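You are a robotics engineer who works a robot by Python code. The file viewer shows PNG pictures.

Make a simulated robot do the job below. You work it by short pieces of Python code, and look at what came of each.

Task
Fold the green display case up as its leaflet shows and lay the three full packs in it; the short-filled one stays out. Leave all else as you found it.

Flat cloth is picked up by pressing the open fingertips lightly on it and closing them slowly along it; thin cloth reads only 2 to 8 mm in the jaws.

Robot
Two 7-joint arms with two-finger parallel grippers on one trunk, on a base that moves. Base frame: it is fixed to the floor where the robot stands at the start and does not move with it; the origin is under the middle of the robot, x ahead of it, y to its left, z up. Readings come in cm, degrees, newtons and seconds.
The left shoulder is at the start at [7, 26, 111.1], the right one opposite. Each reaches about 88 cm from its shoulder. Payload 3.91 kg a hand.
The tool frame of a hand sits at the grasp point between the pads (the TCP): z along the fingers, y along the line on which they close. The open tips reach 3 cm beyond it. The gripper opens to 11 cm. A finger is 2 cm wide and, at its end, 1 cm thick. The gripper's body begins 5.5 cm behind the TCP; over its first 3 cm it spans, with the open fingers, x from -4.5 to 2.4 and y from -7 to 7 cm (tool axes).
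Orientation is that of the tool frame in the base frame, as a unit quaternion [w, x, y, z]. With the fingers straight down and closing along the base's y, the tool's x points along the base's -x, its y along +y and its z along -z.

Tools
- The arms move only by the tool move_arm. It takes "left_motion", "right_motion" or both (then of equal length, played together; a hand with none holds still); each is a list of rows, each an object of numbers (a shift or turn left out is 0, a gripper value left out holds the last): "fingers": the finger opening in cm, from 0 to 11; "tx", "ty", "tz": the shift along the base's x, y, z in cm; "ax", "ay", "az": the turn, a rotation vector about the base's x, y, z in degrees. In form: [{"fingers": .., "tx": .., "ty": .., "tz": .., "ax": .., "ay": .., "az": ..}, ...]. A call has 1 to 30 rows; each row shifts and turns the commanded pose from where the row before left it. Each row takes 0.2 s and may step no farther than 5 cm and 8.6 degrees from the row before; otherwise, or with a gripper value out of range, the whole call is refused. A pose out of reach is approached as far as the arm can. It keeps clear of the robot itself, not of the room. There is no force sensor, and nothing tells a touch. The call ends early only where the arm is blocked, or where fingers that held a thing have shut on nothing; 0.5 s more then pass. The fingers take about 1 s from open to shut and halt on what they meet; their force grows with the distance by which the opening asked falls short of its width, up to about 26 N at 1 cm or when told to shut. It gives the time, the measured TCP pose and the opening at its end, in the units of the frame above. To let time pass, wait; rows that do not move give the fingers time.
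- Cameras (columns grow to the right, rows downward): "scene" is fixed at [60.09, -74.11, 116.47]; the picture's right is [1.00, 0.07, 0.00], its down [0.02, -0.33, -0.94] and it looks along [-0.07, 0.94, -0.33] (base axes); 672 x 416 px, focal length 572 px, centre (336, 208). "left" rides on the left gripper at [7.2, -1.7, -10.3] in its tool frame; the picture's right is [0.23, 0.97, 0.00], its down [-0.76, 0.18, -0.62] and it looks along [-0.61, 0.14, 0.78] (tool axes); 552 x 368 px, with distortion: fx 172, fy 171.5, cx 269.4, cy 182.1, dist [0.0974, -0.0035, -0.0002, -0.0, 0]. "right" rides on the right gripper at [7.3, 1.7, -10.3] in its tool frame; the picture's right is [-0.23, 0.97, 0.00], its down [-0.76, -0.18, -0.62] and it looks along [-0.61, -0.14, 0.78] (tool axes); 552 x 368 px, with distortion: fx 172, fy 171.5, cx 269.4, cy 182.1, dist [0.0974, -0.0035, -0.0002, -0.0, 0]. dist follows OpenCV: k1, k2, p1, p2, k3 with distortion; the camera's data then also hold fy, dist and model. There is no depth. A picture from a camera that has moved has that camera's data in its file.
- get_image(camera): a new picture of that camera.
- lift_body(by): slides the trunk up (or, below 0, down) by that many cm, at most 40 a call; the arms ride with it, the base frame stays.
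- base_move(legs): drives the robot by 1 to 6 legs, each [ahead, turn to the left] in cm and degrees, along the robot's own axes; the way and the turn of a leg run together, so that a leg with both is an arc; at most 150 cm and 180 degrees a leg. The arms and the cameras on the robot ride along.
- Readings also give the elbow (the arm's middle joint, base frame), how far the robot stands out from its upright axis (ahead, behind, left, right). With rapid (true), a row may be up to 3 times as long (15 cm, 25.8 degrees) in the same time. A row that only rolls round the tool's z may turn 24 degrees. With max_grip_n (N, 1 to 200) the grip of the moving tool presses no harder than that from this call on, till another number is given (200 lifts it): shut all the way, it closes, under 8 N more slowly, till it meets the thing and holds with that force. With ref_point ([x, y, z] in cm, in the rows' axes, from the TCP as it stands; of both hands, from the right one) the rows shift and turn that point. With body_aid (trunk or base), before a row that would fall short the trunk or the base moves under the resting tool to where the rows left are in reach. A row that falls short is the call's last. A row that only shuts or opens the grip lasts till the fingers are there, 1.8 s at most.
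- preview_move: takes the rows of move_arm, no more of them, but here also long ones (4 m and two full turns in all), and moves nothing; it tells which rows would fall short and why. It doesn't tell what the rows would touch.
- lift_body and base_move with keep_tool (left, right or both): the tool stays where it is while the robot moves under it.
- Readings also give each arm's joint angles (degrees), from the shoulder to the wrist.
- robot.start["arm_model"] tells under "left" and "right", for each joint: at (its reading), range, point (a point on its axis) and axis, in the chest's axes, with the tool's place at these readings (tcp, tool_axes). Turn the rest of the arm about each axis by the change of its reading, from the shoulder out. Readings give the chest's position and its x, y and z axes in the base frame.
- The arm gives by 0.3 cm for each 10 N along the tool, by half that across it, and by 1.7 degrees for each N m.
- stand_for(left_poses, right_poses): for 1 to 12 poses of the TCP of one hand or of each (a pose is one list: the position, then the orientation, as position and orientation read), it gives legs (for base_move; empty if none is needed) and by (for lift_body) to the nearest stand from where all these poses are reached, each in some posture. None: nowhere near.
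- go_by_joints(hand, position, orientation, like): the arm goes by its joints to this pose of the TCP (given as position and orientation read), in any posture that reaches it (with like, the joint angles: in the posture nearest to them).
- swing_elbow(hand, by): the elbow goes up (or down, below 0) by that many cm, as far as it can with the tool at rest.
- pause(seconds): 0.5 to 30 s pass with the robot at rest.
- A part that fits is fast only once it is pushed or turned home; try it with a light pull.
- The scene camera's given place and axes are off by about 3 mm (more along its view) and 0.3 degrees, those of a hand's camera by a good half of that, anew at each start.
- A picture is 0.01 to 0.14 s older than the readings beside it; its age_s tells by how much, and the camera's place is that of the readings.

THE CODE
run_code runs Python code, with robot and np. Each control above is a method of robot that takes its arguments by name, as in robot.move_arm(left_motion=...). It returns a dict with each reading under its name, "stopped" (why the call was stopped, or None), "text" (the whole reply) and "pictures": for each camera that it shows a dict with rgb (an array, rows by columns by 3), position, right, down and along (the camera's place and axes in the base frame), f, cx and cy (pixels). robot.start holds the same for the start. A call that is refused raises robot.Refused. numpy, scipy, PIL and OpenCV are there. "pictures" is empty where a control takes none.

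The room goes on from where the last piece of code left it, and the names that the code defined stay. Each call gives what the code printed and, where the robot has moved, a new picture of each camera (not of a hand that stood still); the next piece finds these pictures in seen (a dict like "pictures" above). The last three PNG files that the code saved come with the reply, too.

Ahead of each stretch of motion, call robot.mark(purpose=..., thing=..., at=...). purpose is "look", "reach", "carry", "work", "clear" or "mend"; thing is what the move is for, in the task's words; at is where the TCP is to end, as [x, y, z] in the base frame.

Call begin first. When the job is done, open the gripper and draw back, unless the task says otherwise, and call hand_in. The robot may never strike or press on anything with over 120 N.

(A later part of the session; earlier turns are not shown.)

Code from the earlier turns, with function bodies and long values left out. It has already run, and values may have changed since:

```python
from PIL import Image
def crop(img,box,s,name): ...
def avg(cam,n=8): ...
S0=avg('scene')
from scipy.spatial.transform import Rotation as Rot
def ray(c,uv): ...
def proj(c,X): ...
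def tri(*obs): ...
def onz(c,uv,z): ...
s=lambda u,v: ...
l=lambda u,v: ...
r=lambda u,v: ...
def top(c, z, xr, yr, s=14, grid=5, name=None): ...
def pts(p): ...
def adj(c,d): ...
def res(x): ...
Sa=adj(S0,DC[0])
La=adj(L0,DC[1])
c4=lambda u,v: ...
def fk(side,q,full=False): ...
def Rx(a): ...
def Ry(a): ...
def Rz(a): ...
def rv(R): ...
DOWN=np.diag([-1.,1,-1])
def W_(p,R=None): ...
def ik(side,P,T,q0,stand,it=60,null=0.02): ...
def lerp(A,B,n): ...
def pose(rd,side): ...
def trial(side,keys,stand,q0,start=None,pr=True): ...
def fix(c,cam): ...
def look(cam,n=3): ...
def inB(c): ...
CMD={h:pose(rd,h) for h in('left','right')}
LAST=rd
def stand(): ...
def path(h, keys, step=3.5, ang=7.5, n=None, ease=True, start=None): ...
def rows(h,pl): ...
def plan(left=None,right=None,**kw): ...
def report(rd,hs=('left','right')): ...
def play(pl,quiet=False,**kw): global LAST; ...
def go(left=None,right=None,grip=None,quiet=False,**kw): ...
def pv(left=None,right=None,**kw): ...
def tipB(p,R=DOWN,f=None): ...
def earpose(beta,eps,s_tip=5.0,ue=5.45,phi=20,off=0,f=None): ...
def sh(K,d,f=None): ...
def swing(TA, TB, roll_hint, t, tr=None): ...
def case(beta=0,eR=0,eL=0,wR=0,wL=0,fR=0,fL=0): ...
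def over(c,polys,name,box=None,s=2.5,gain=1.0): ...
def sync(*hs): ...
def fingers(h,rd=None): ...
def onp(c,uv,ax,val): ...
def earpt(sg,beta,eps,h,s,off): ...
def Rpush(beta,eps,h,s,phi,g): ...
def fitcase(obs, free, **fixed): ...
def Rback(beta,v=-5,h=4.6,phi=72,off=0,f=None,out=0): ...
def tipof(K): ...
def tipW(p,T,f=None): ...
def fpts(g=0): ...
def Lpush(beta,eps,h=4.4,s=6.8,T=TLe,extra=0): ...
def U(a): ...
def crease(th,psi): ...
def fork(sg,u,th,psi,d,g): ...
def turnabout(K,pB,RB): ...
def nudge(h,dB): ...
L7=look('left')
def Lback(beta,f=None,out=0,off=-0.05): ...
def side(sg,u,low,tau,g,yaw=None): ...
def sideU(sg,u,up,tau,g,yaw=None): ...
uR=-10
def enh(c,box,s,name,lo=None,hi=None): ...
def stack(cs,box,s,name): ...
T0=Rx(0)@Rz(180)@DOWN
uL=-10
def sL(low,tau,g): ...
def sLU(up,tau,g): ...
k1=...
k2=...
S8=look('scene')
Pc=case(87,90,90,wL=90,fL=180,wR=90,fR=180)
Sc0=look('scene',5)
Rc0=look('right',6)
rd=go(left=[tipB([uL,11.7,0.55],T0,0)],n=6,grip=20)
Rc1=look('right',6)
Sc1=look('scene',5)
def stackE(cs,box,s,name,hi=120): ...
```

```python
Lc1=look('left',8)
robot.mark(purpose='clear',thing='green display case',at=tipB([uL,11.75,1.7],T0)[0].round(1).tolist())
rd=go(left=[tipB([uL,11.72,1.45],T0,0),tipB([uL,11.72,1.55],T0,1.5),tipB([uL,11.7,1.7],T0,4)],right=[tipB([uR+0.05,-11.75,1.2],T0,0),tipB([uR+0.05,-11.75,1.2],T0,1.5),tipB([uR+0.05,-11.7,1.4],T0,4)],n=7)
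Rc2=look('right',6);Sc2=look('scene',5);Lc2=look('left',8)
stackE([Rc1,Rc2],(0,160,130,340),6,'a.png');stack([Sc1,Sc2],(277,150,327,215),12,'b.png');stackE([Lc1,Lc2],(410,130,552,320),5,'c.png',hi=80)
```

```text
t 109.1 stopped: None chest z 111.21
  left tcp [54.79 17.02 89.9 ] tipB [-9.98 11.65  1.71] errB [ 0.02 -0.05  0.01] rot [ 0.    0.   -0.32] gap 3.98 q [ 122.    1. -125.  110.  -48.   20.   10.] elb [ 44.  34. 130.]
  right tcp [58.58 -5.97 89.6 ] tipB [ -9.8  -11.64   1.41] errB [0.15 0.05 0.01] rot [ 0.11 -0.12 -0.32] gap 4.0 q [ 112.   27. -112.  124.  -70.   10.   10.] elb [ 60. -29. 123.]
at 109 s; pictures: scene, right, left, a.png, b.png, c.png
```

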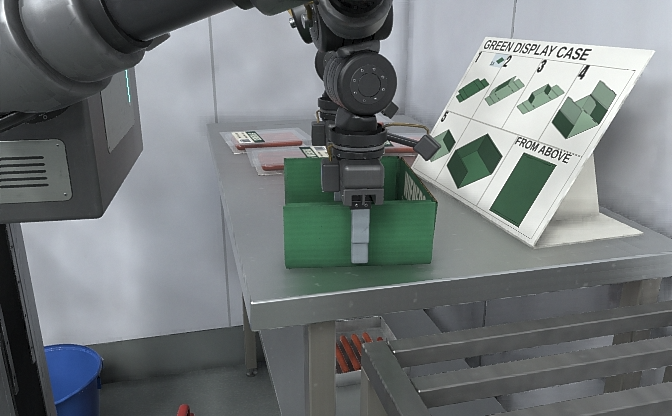

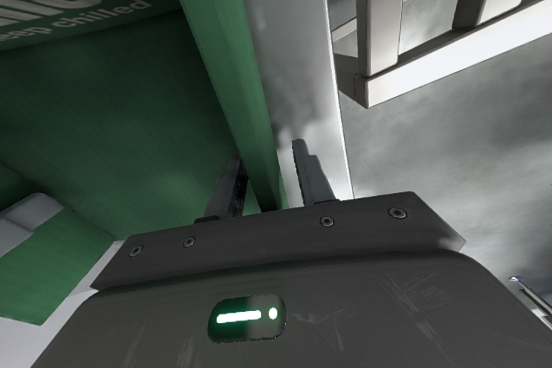

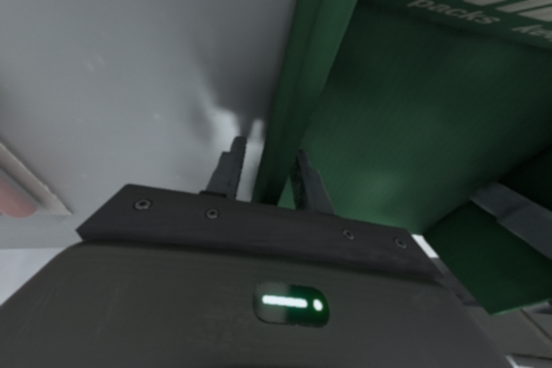

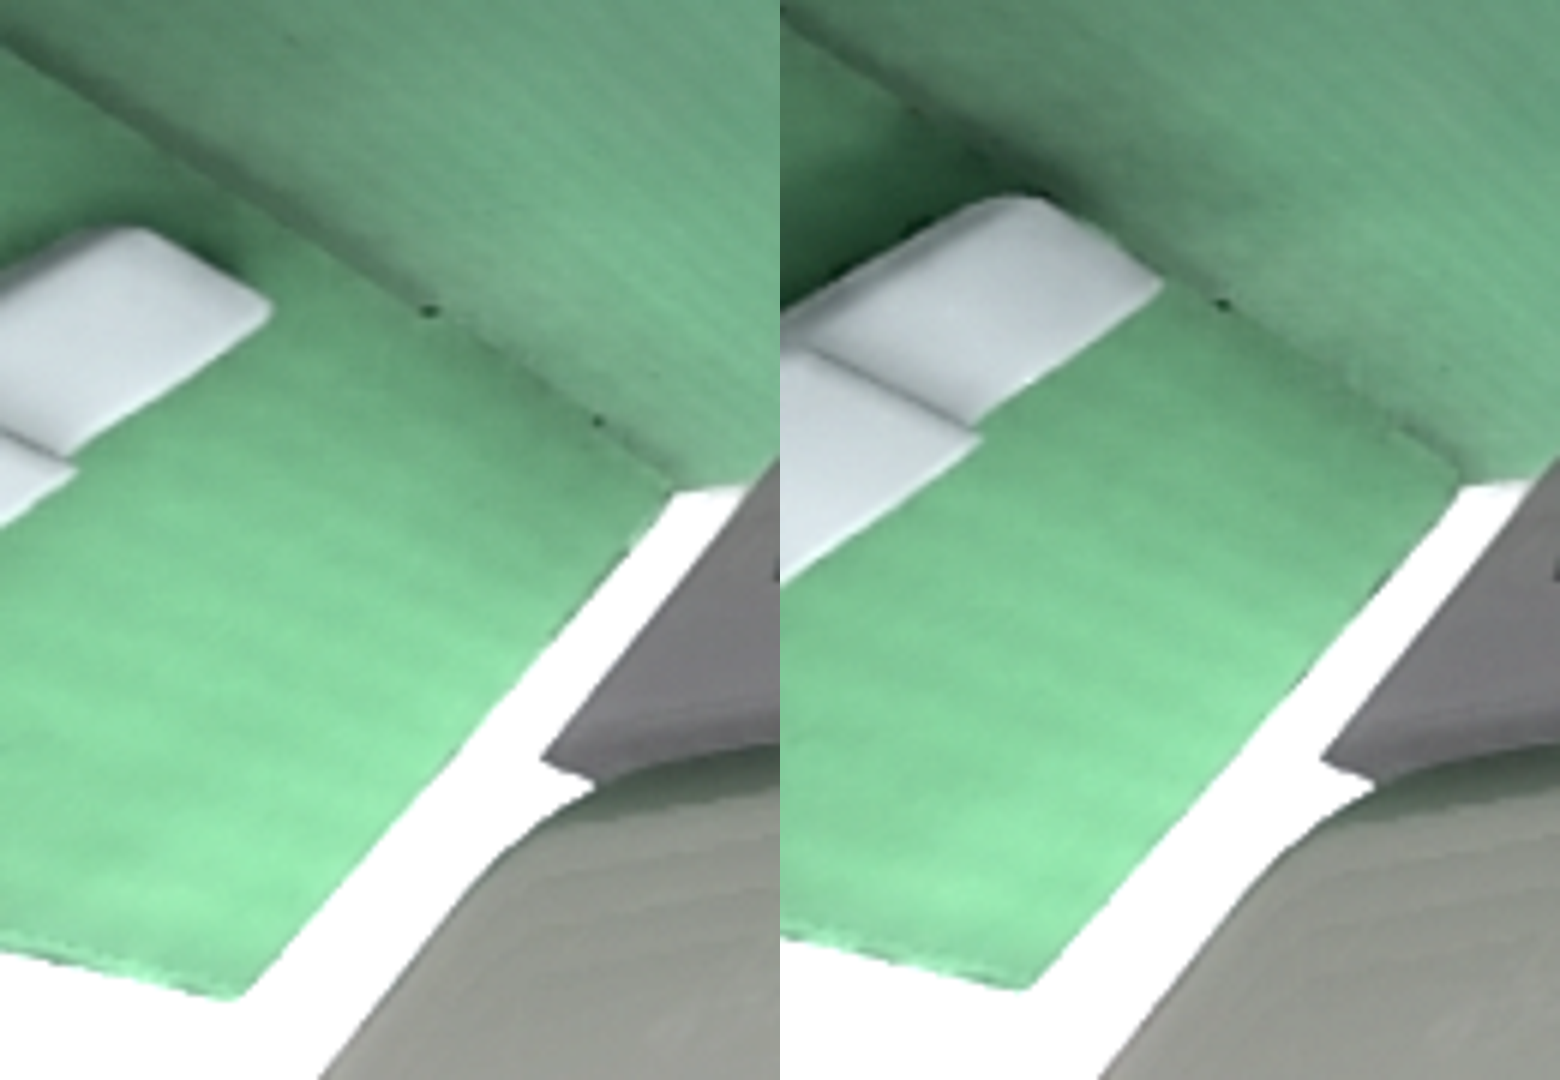

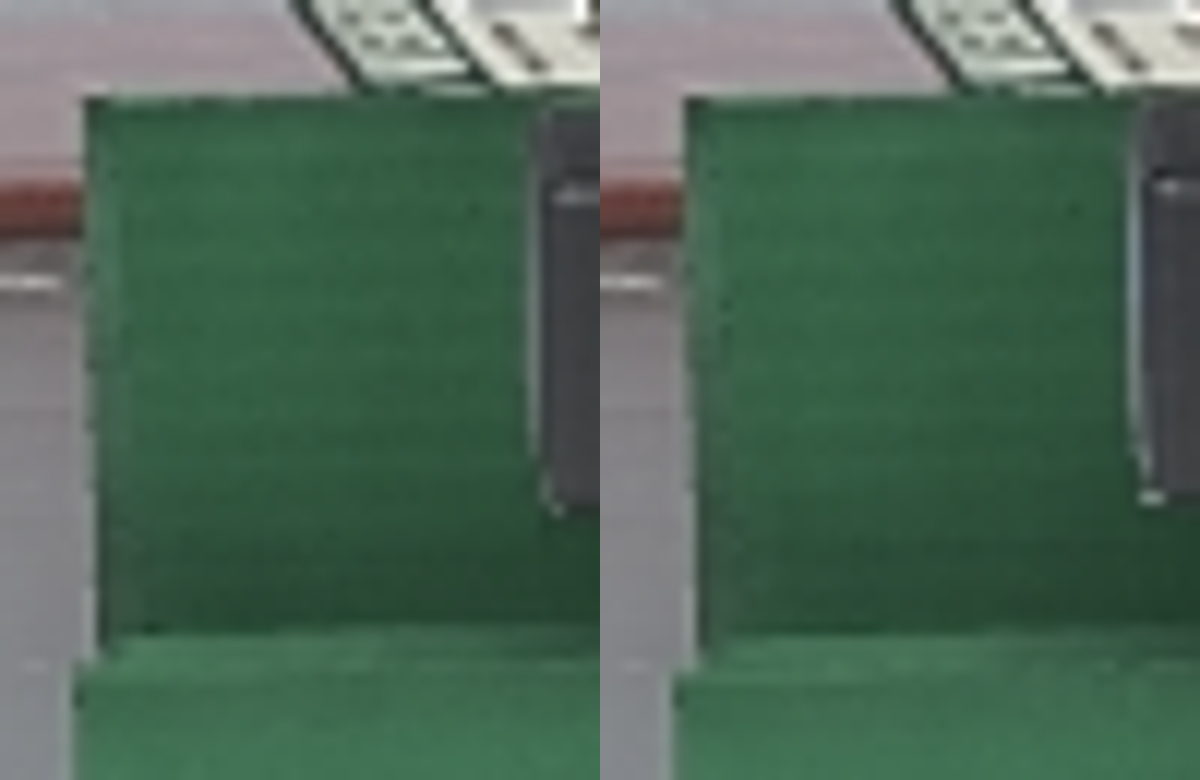

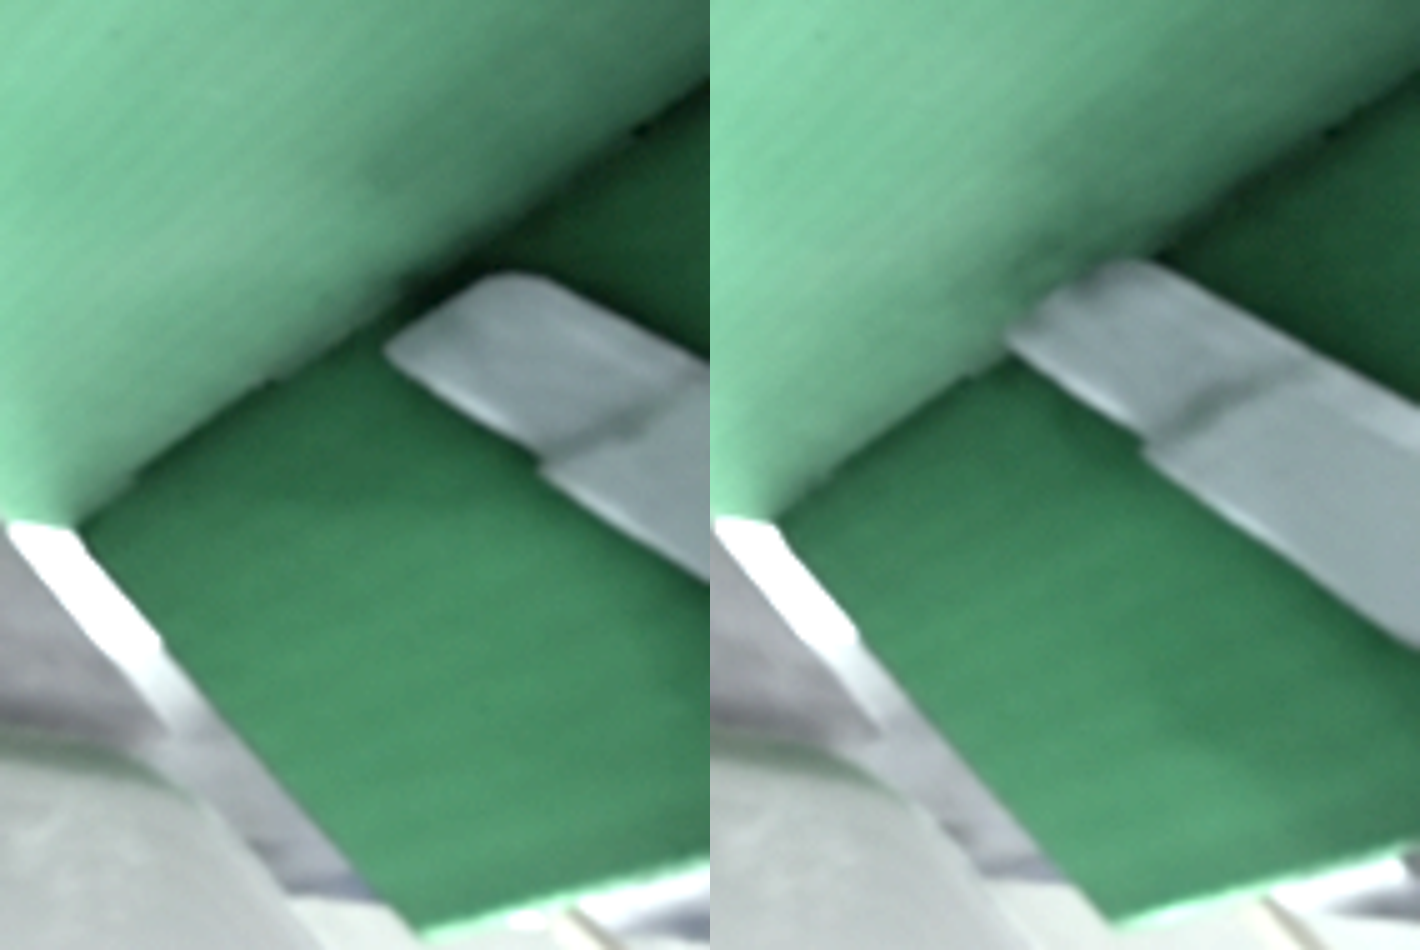

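```python
crop(S0['rgb'],(210,105,360,185),9,'a.png');crop(S0['rgb'],(300,100,440,170),10,'b.png')
for a,b in [((548,274),(766,331)),((480,218),(1046,296)),((390,226),(1117,135)),((447,284),(774,197))]:print(tri((Sa,s(*a)),(La,l(*b))))
print(tri((La,l(766,331)),(L7,l(1113,310))),tri((La,l(774,197)),(L7,l(1232,166))))
top(Sa,88.0,(10,80),(25,110),16,name='t1.png');
```

```text
(array([53.01, 40.52, 87.59]), [0.1, 0.1])
(array([48.53, 52.61, 87.77]), [0.26, 0.26])
(array([43.32, 50.66, 87.58]), [0.08, 0.08])
(array([47.69, 38.76, 87.34]), [0.18, 0.18])
(array([53.38, 40.81, 86.57]), [0.1, 0.1]) (array([47.52, 38.84, 86.73]), [0.05, 0.05])
at 109 s; pictures: a.png, b.png, t1.png
```

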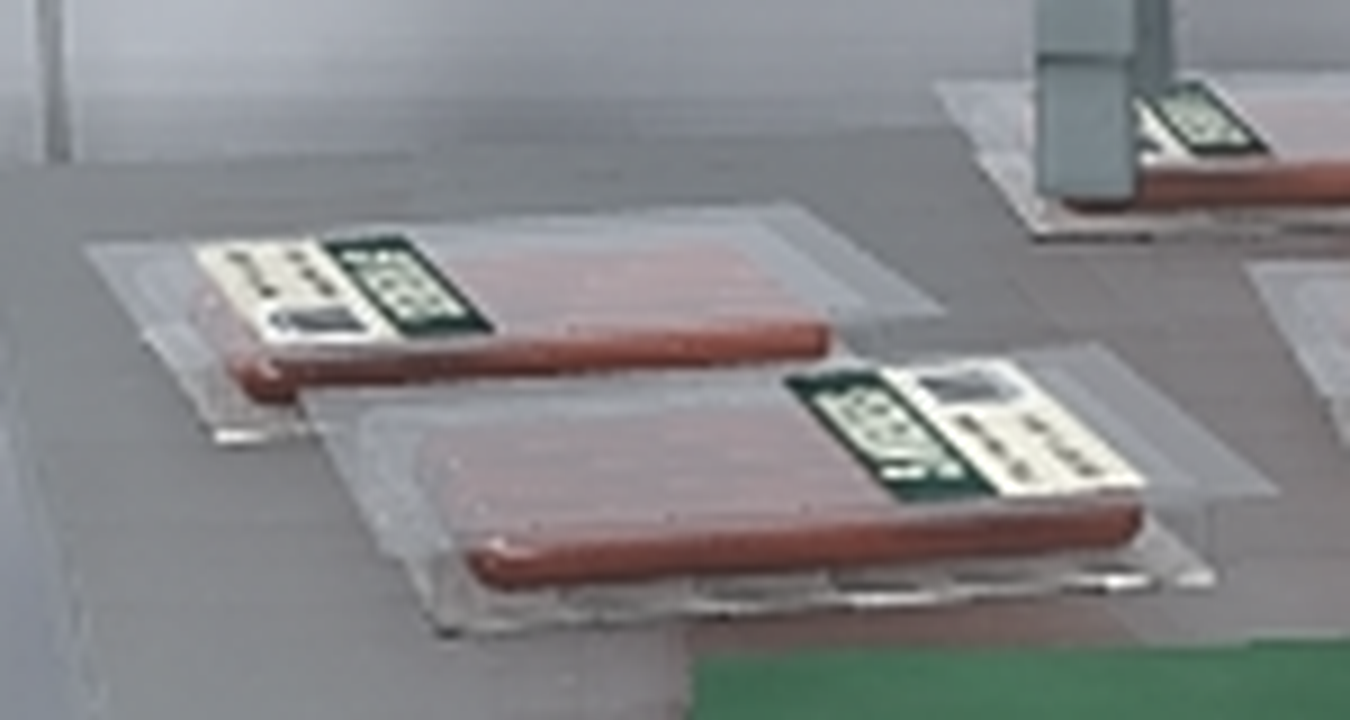

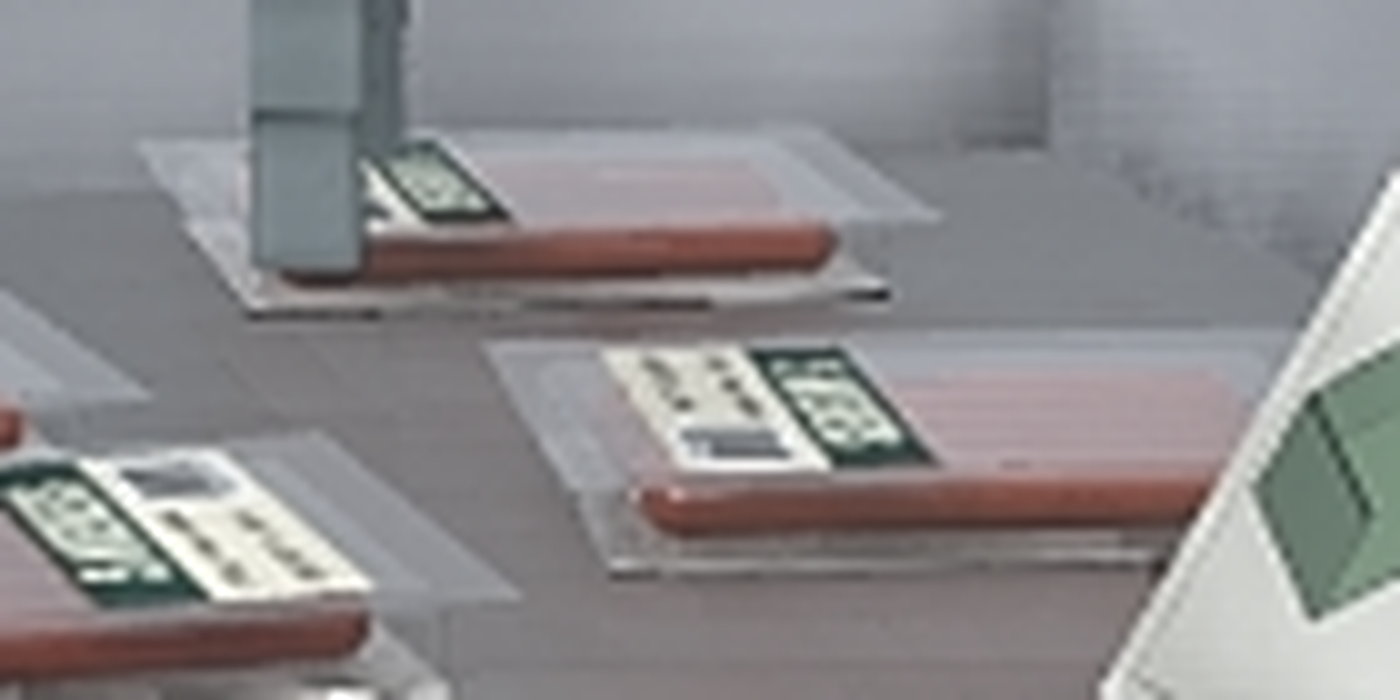

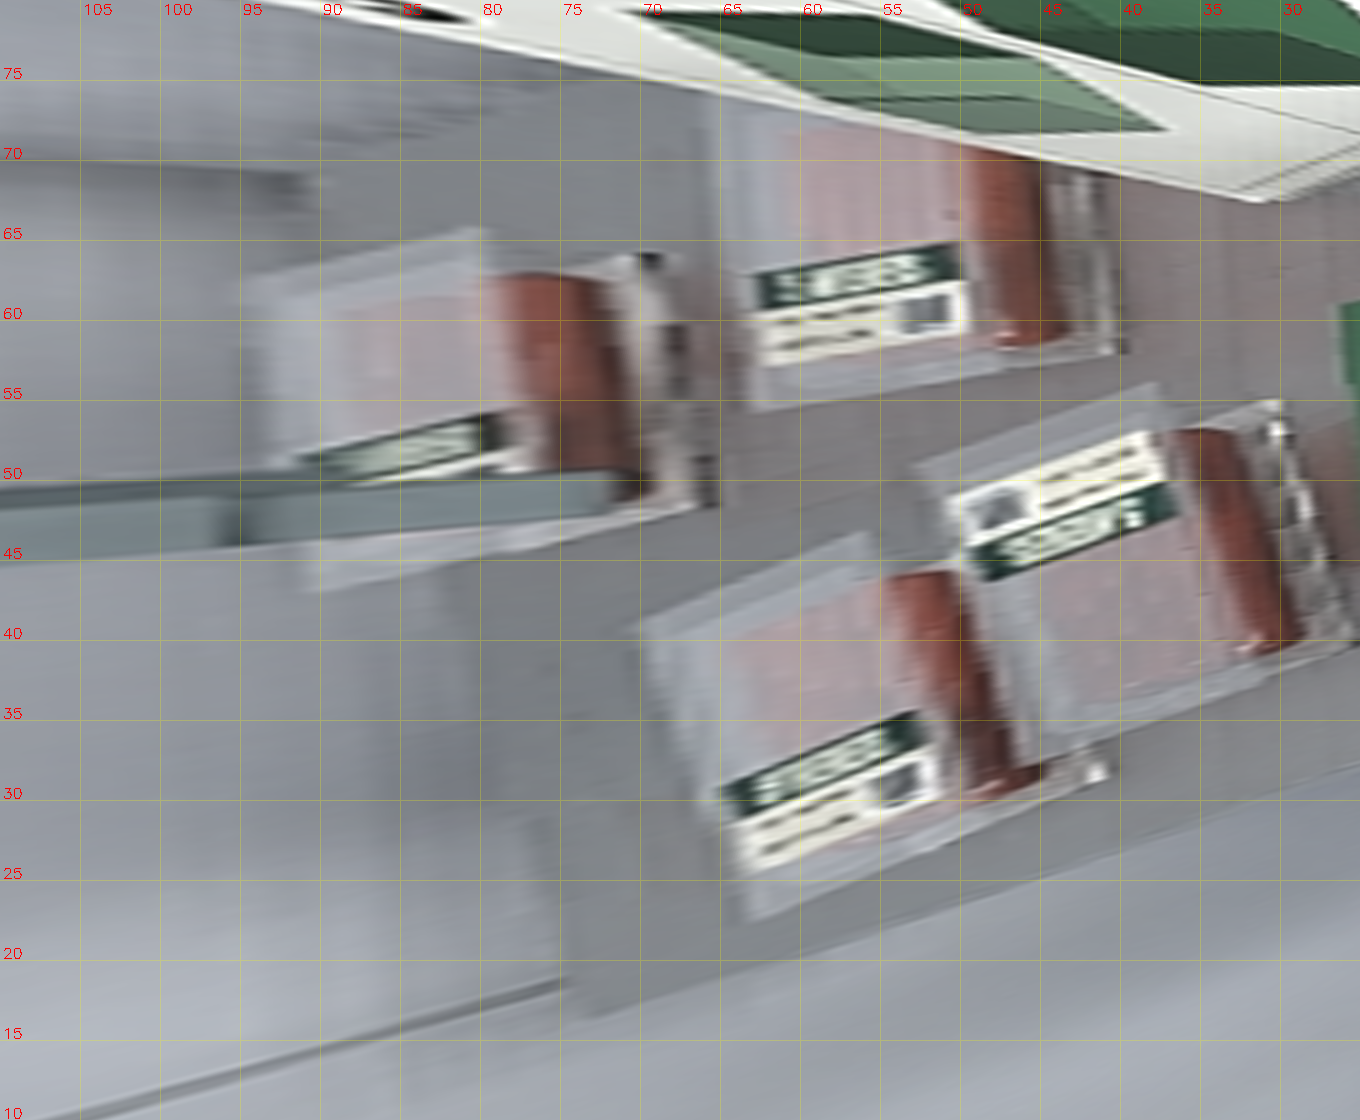

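```python
def inRobot(c,st):
    c=dict(c);C=Rz(st[2]);c['position']=C.T@(c['position']-[st[0],st[1],st[3]])
    for k in('right','down','along'):c[k]=C.T@c[k]
    return c
ca=inRobot(Sa,(0.06,0.03,0,111.16));cb=inRobot(Sa,(11.51,1.49,13.88,111.27))
X,e=tri((ca,(92,152)),(cb,(141,141)));print('chest corner',X,e,onz(cb,(102,216),X[2]),onz(cb,(0,222),X[2]))
a9=lambda u,v:(210+u/9,105+v/9);b10=lambda u,v:(300+u/10,100+v/10)
PK={1:[a9(295,392),a9(1103,342),a9(1280,492)],2:[a9(82,246),a9(795,203),a9(948,314)],3:[b10(483,343)],4:[b10(136,142),b10(818,124),b10(943,216)]}
for k,v in PK.items():
    Q=np.array([onz(Sa,uv,87.55) for uv in v]);print(k,Q[:,:2].tolist(),np.linalg.norm(np.diff(Q,axis=0),axis=1),np.degrees(np.arctan2(np.diff(Q[:,1]),np.diff(Q[:,0]))))
print('tray1',onz(Sa,a9(438,634),85.05),onz(Sa,a9(1215,581),85.05))
def gam(c,lo=60,hi=190):
    c=dict(c);c['rgb']=(np.clip((c['rgb'].astype(float)-lo)/(hi-lo),0,1)*255).astype(np.uint8);return c
top(gam(La),87.55,(35,80),(30,75),24,name='t1.png');top(gam(L7),87.55,(35,80),(30,75),24,name='t2.png');
```

```text
chest corner [ 13.03  17.03 -16.82] [0.48, 0.48] [ 13.83 -20.55 -16.82] [  3.23 -20.67 -16.82]
1 [[31.59, 47.94], [50.97, 54.96], [56.09, 39.76]] [20.61 16.04] [ 19.91 -71.38]
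2 [[21.81, 64.99], [40.77, 72.57], [46.68, 57.99]] [20.42 15.73] [ 21.79 -67.93]
3 [[54.14, 64.97]] [] []
4 [[42.66, 92.97], [62.7, 97.62], [65.98, 82.88]] [20.57 15.1 ] [ 13.06 -77.45]
tray1 [37.48 35.42 85.05] [54.56 41.15 85.05]
at 109 s; pictures: t1.png, t2.png
```

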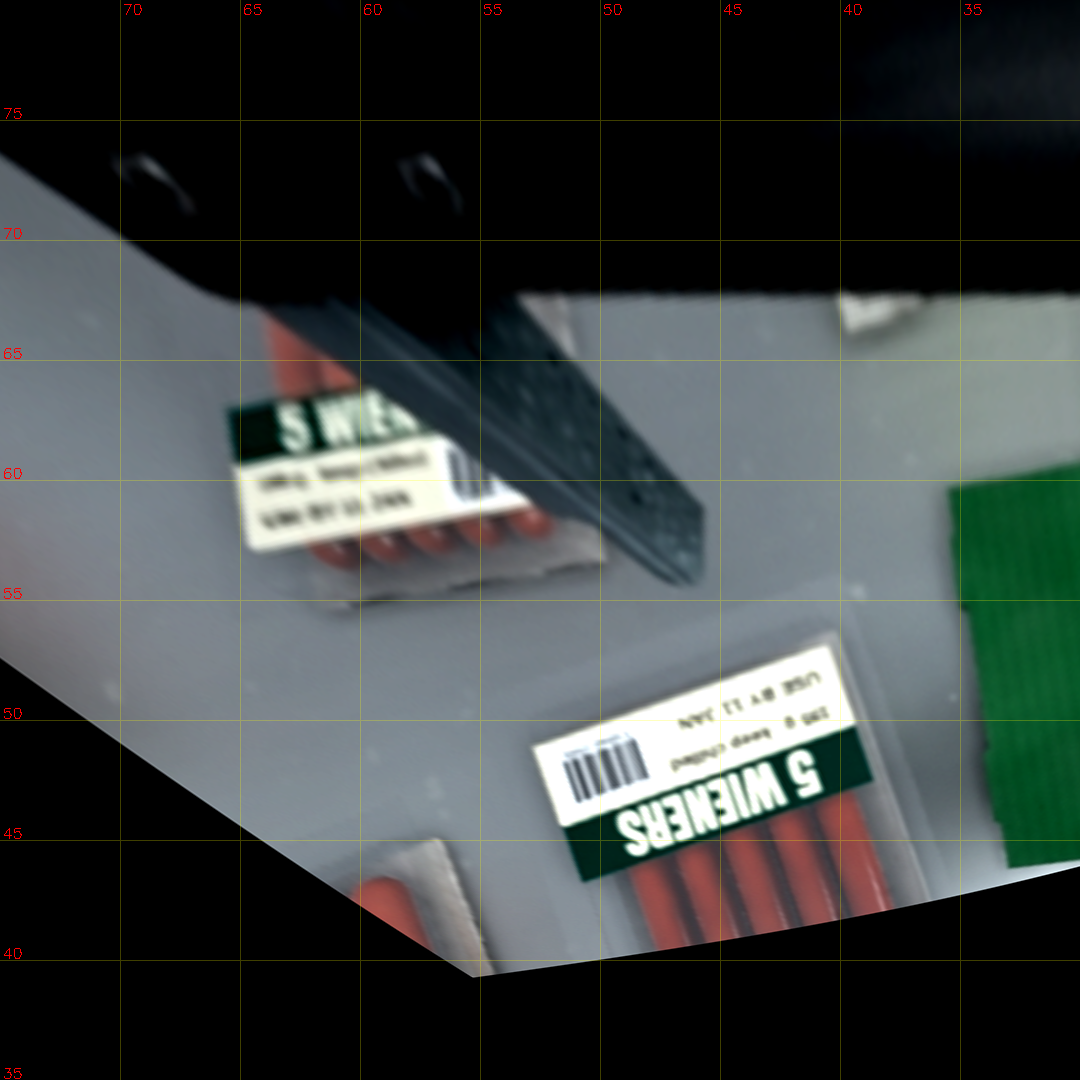

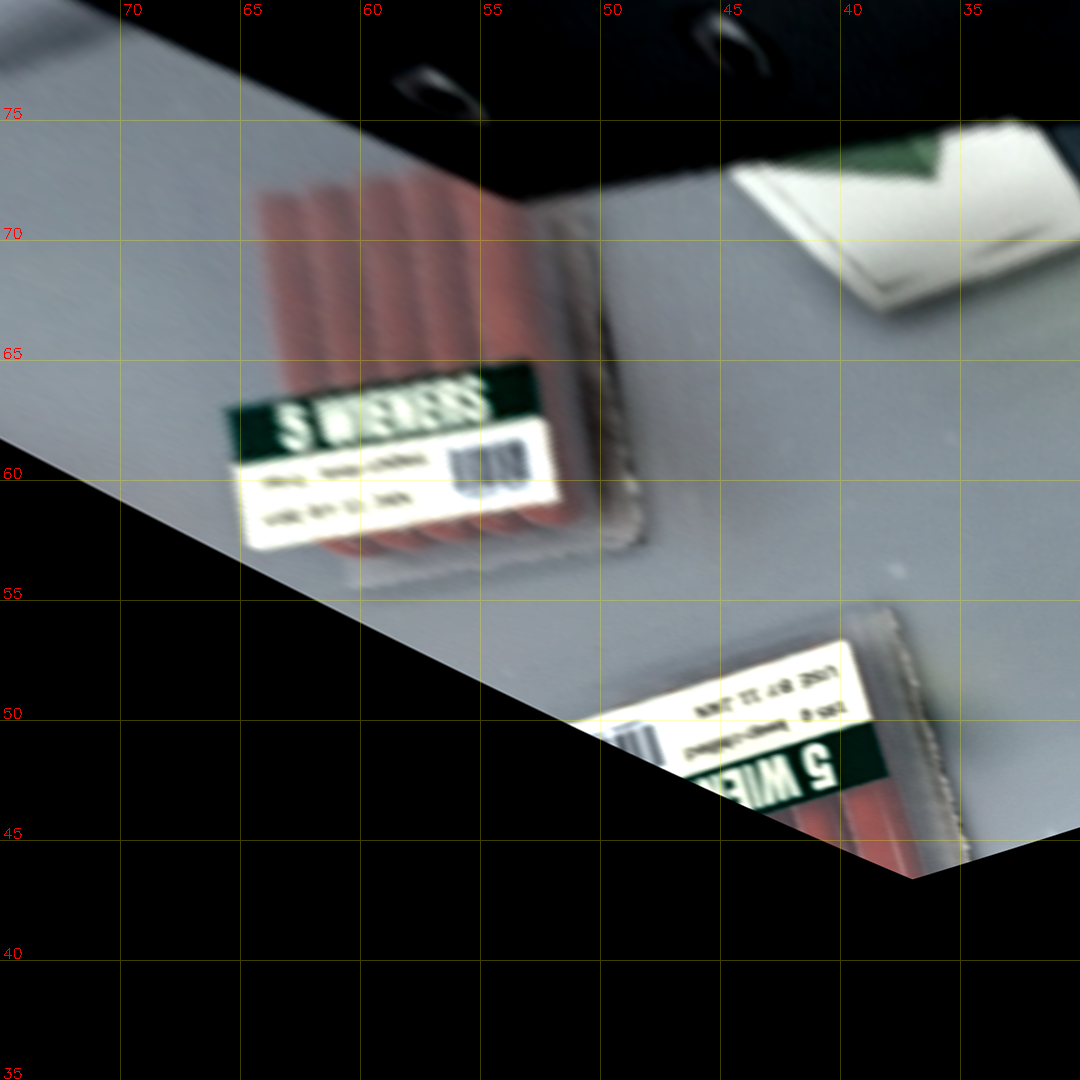

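```python
ZT=85.04;PH=2.45;PW=7.8;PT=6.5
PACK={1:(43.85,43.85,19.5),2:(34.25,61.5,21.8),3:(65.5,59.4,9.7),4:(54.3,87.9,13)}
def handT(head,pitch):
    # fingers point along heading, pitched down; closing line in the upright plane; camera on the right
    return Rz(head-90)@Rx(90-pitch)@Rz(180)@DOWN
def rimpose(c,head,z0,tilt,pitch,g,d=1.1,along=0,yaw=0,back=0,up=0):
    # c: pack centre, head: direction from the held rim to the far side; the pack is tilted about its far bottom edge
    f=np.array([np.cos(np.radians(head)),np.sin(np.radians(head)),0]);lft=np.array([-f[1],f[0],0]);t=np.radians(tilt)
    a,b=-(PW+PT),PH;e=np.array([c[0],c[1],z0])+f*(PT+a*np.cos(t)+b*np.sin(t)-back)+np.array([0,0,-a*np.sin(t)+b*np.cos(t)+up])+lft*along
    T=handT(head,pitch);n=T[:,1]*np.sign(T[2,1]);T=Rot.from_rotvec(n*np.radians(yaw)).as_matrix()@T
    return (e+n*g/2+T[:,2]*(d-3),T,g)
CC=W_([-9.0,0,0]);HC=8.92
for h in('right','left'):
  for k in(1,2,3,4):
    if h=='right' and k>2:continue
    for pitch in(45,55):
      c=PACK[k];A=CMD[h];up=(A[0]+[0,0,10],A[1],3)
      Kp=rimpose(c,c[2]+90,ZT,0,pitch,2);Kl=rimpose(c,c[2]+90,ZT,45,pitch,0,up=10);Kq=rimpose(CC,HC,ZT+0.3,0,pitch,2);Kr=rimpose(CC,HC,ZT+0.3,45,pitch,0,up=10)
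      print(h,k,pitch);q,w=trial(h,[up,Kp,Kl,Kr,Kq],stand(),LAST[h+'_joint angles'],pr=(pitch==45));print('   worst',round(w,2))
```

```text
right 1 45
   [58.4 -6.  99.6] [ 126.   28. -109.  122.  -72.   26.    9.] err 0.0 0.0 elbow [ 56. -30. 131.] j5 [ 55.  -7. 126.]
   [46.7 35.9 89.5] [ 92.  -9. -99.  88. -36.   0.   3.] err 0.0 0.0 elbow [ 58.  -5. 112.] j5 [ 53.  18. 108.]
   [ 44.9  40.8 108.2] [111. -17. -86.  75. -46.  17.  12.] err 0.0 0.0 elbow [ 53.  -1. 124.] j5 [ 49.  22. 127.]
   [ 54.4   5.2 108.5] [ 146.   -1. -103.  137.  -75.    1.  140.] err 0.0 0.0 elbow [ 45. -14. 142.] j5 [ 36.   2. 127.]
   [49.2  4.4 89.8] [ 121.  -23. -116.  144.  -84.  -19.  172.] err 2.05 2.05 elbow [ 49.   2. 128.] j5 [ 33.   5. 111.]
   worst 2.05
right 1 55
   worst 0.01
right 2 45
   [58.4 -6.  99.6] [ 126.   28. -109.  122.  -72.   26.    9.] err 0.0 0.0 elbow [ 56. -30. 131.] j5 [ 55.  -7. 126.]
   [37.4 53.7 89.5] [ 107.  -23. -137.   79.   -2.   28.   34.] err 17.21 20.97 elbow [ 53.   3. 109.] j5 [ 54.  26. 108.]
   [ 35.4  58.5 108.2] [ 137.  -23. -114.   73.    6.   47.   56.] err 25.94 31.2 elbow [ 40.  -1. 138.] j5 [ 49.  19. 131.]
   [ 54.4   5.2 108.5] [ 146.   -1. -103.  137.  -75.    1.  140.] err 0.0 38.04 elbow [ 45. -14. 142.] j5 [ 36.   2. 127.]
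   [49.2  4.4 89.8] [ 121.  -23. -116.  144.  -84.  -19.  172.] err 2.05 2.05 elbow [ 49.   2. 128.] j5 [ 33.   5. 111.]
   worst 38.04
right 2 55
   worst 36.19
left 1 45
   [54.8 17.1 99.9] [ 132.    5. -118.  108.  -54.   32.    8.] err 0.0 0.0 elbow [ 41.  36. 135.] j5 [ 51.  17. 125.]
   [46.7 35.9 89.5] [ 119.   -5. -139.  117.  -76.   24.   16.] err 0.0 0.0 elbow [ 46.  31. 128.] j5 [ 50.  18. 109.]
   [ 44.9  40.8 108.2] [ 147.    3. -140.  121.  -81.   38.   -8.] err 0.0 0.0 elbow [ 34.  34. 142.] j5 [ 47.  22. 125.]
   [ 54.4   5.2 108.5] [ 149.  -14. -104.  119.  -66.    1.  -51.] err 0.0 0.0 elbow [ 34.  21. 142.] j5 [ 36.   2. 127.]
   [49.2  4.4 89.8] [ 116.  -23. -106.  128.  -84.  -22.  -33.] err 3.13 3.13 elbow [ 46.  19. 125.] j5 [ 36.   2. 112.]
   worst 3.13
left 1 55
   worst 0.5
left 2 45
   [54.8 17.1 99.9] [ 132.    5. -118.  108.  -54.   32.    8.] err 0.0 0.0 elbow [ 41.  36. 135.] j5 [ 51.  17. 125.]
   [37.4 53.7 89.5] [ 121.   26. -147.  133.  -84.    3.    9.] err 0.81 0.81 elbow [ 39.  51. 127.] j5 [ 44.  36. 109.]
   [ 35.4  58.5 108.2] [ 156.   29. -147.  141.  -84.   20.   -8.] err 6.56 6.56 elbow [ 24.  48. 141.] j5 [ 36.  35. 127.]
   [ 54.4   5.2 108.5] [ 149.  -14. -104.  119.  -66.    1.  -51.] err 0.0 2.6 elbow [ 34.  21. 142.] j5 [ 36.   2. 127.]
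   [49.2  4.4 89.8] [ 116.  -23. -106.  128.  -84.  -22.  -33.] err 3.13 3.13 elbow [ 46.  19. 125.] j5 [ 36.   2. 112.]
   worst 6.56
left 2 55
   worst 5.95
left 3 45
   [54.8 17.1 99.9] [ 132.    5. -118.  108.  -54.   32.    8.] err 0.0 0.0 elbow [ 41.  36. 135.] j5 [ 51.  17. 125.]
   [66.9 51.1 89.5] [ 104.    1. -147.   56.  -84.   12.  -48.] err 0.0 0.0 elbow [ 49.  36. 118.] j5 [ 69.  32. 108.]
   [ 66.   56.2 108.2] [ 126.    9. -147.   64.  -84.   15.  -60.] err 2.56 2.56 elbow [ 42.  40. 131.] j5 [ 65.  37. 126.]
   [ 54.4   5.2 108.5] [ 148.  -14. -103.  119.  -67.    1.  -51.] err 0.0 0.95 elbow [ 34.  21. 141.] j5 [ 36.   2. 127.]
   [49.2  4.4 89.8] [ 116.  -23. -106.  128.  -84.  -22.  -33.] err 3.13 3.13 elbow [ 46.  19. 125.] j5 [ 36.   2. 112.]
   worst 3.13
left 3 55
   worst 1.64
left 4 45
   [54.8 17.1 99.9] [ 132.    5. -118.  108.  -54.   32.    8.] err 0.0 0.0 elbow [ 41.  36. 135.] j5 [ 51.  17. 125.]
   [56.2 79.7 89.5] [ 102.   33. -141.   46.  -74.   -6.  -76.] err 0.0 0.0 elbow [ 39.  54. 116.] j5 [ 61.  62. 109.]
   [ 55.   84.8 108.2] [ 113.   28. -147.   22.  -80.    5. -103.] err 1.61 1.61 elbow [ 43.  50. 118.] j5 [ 59.  64. 125.]
   [ 54.4   5.2 108.5] [ 148.  -14. -103.  119.  -67.    1.  -51.] err 0.0 0.0 elbow [ 34.  21. 141.] j5 [ 36.   2. 127.]
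   [49.2  4.4 89.8] [ 116.  -23. -106.  128.  -84.  -22.  -33.] err 3.13 3.13 elbow [ 46.  19. 125.] j5 [ 36.   2. 112.]
   worst 3.13
left 4 55
   worst 5.56
at 109 s; pictures: none, as the robot has not moved
```

```python
import time;t0=time.time()
st=stand()
for dz in(0,8,16):
  for pitch,yaw in((48,0),(48,-15),(55,-15)):
    out=[]
    for h,k in(('right',1),('left',2),('left',3),('left',4)):
      y=yaw if h=='left' else -yaw
      c=PACK[k];A=CMD[h];up=(A[0]+[0,0,10+dz],A[1],3)
      Kp=rimpose(c,c[2]+90,ZT,0,pitch,2,yaw=y);Kl=rimpose(c,c[2]+90,ZT,pitch,pitch,0,up=1,yaw=y)
      z0=ZT+0.3+(2.45 if h=='left' else 0);Kq=rimpose(CC,HC,z0,0,pitch,2,yaw=y);Kr=rimpose(CC,HC,ZT+0.3,pitch,pitch,0,up=10,yaw=y)
      s2=st[:3]+(st[3]+dz,)
      q,w=trial(h,[up,Kp,Kl],s2,LAST[h+'_joint angles'],pr=False);q,w2=trial(h,[Kr,Kq],s2,q,pr=False);out.append((round(w,1),round(w2,1)))
    print(dz,pitch,yaw,np.array(out).tolist())
print(time.time()-t0)
```

```text
0 48 0 [[0.0, 1.1], [5.5, 1.8], [0.5, 1.8], [0.2, 1.8]]
0 48 -15 [[0.0, 3.3], [5.2, 2.9], [0.0, 0.0], [0.0, 0.0]]
0 55 -15 [[13.1, 1.9], [5.8, 2.2], [0.0, 0.0], [0.0, 0.0]]
8 48 0 [[0.0, 2.5], [4.2, 3.1], [0.0, 3.1], [0.0, 3.1]]
8 48 -15 [[0.2, 2.3], [5.0, 3.3], [0.0, 0.8], [0.0, 0.8]]
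8 55 -15 [[11.4, 0.3], [4.5, 2.6], [0.0, 0.0], [0.0, 0.0]]
16 48 0 [[0.0, 2.8], [2.0, 3.4], [0.0, 3.4], [0.1, 3.4]]
16 48 -15 [[2.4, 2.0], [3.5, 2.9], [0.0, 0.7], [0.0, 0.7]]
16 55 -15 [[12.7, 0.0], [2.0, 2.9], [0.0, 0.0], [0.0, 0.0]]
4.781226634979248
at 109 s; pictures: none, as the robot has not moved
```

```python
c=PACK[1];Kp=rimpose(c,c[2]+90,ZT,0,48,3,back=4.5,up=7)
A=CMD['left'];Tm=lerp(A,Kp,10)
kL=[tipW([uL,11.7,6],A[1],4),tipW([uL,12,10.8],Tm[0][1],4),tipW([-12.5,19,12],Tm[5][1],3.5),Kp]
B=CMD['right'];kR=[tipW([uR,-11.7,6],B[1],4),tipW([uR,-12,11],B[1],4),tipW([-9,-18,17],B[1],5),tipW([-8.5,-25,20],B[1],6)]
print(tipof(Kp))
x=pv(left=kL,right=kR,step=3)
if 'every row' in x['text']:
    robot.mark(purpose='reach',thing='first full pack',at=Kp[0].round(1).tolist())
    go(left=kL,right=kR,step=3)
    L11=look('left',8);crop(L11['rgb'],(0,0,552,260),2.8,'l.png');top(gam(L11,40,200),86.3,(15,80),(25,110),16,name='t1.png')
    R11=look('right',4);over(R11,Pc,'r.png',(0,0,330,250),4.5)
```

```text
[-14.71  29.58   9.49]
12 rows: every row is in reach
t 112.0 stopped: None chest z 111.2
  left tcp [48.03 32.2  96.79] tipB [-14.68  29.67   9.37] errB [ 0.04  0.09 -0.12] rot [-0.02  0.23 -0.17] gap 3.17 q [ 134.   -9. -139.  116.  -69.   36.   11.] elb [ 42.  27. 135.]
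  right tcp [ 61.84 -19.   108.12] tipB [ -8.61 -25.03  19.93] errB [-0.1  -0.03 -0.07] rot [-0.11  0.12 -0.2 ] gap 5.9 q [ 147.   39. -128.  116.  -75.   39.  -18.] elb [ 47. -39. 136.]
at 112 s; pictures: scene, right, left, l.png, t1.png, r.png
```

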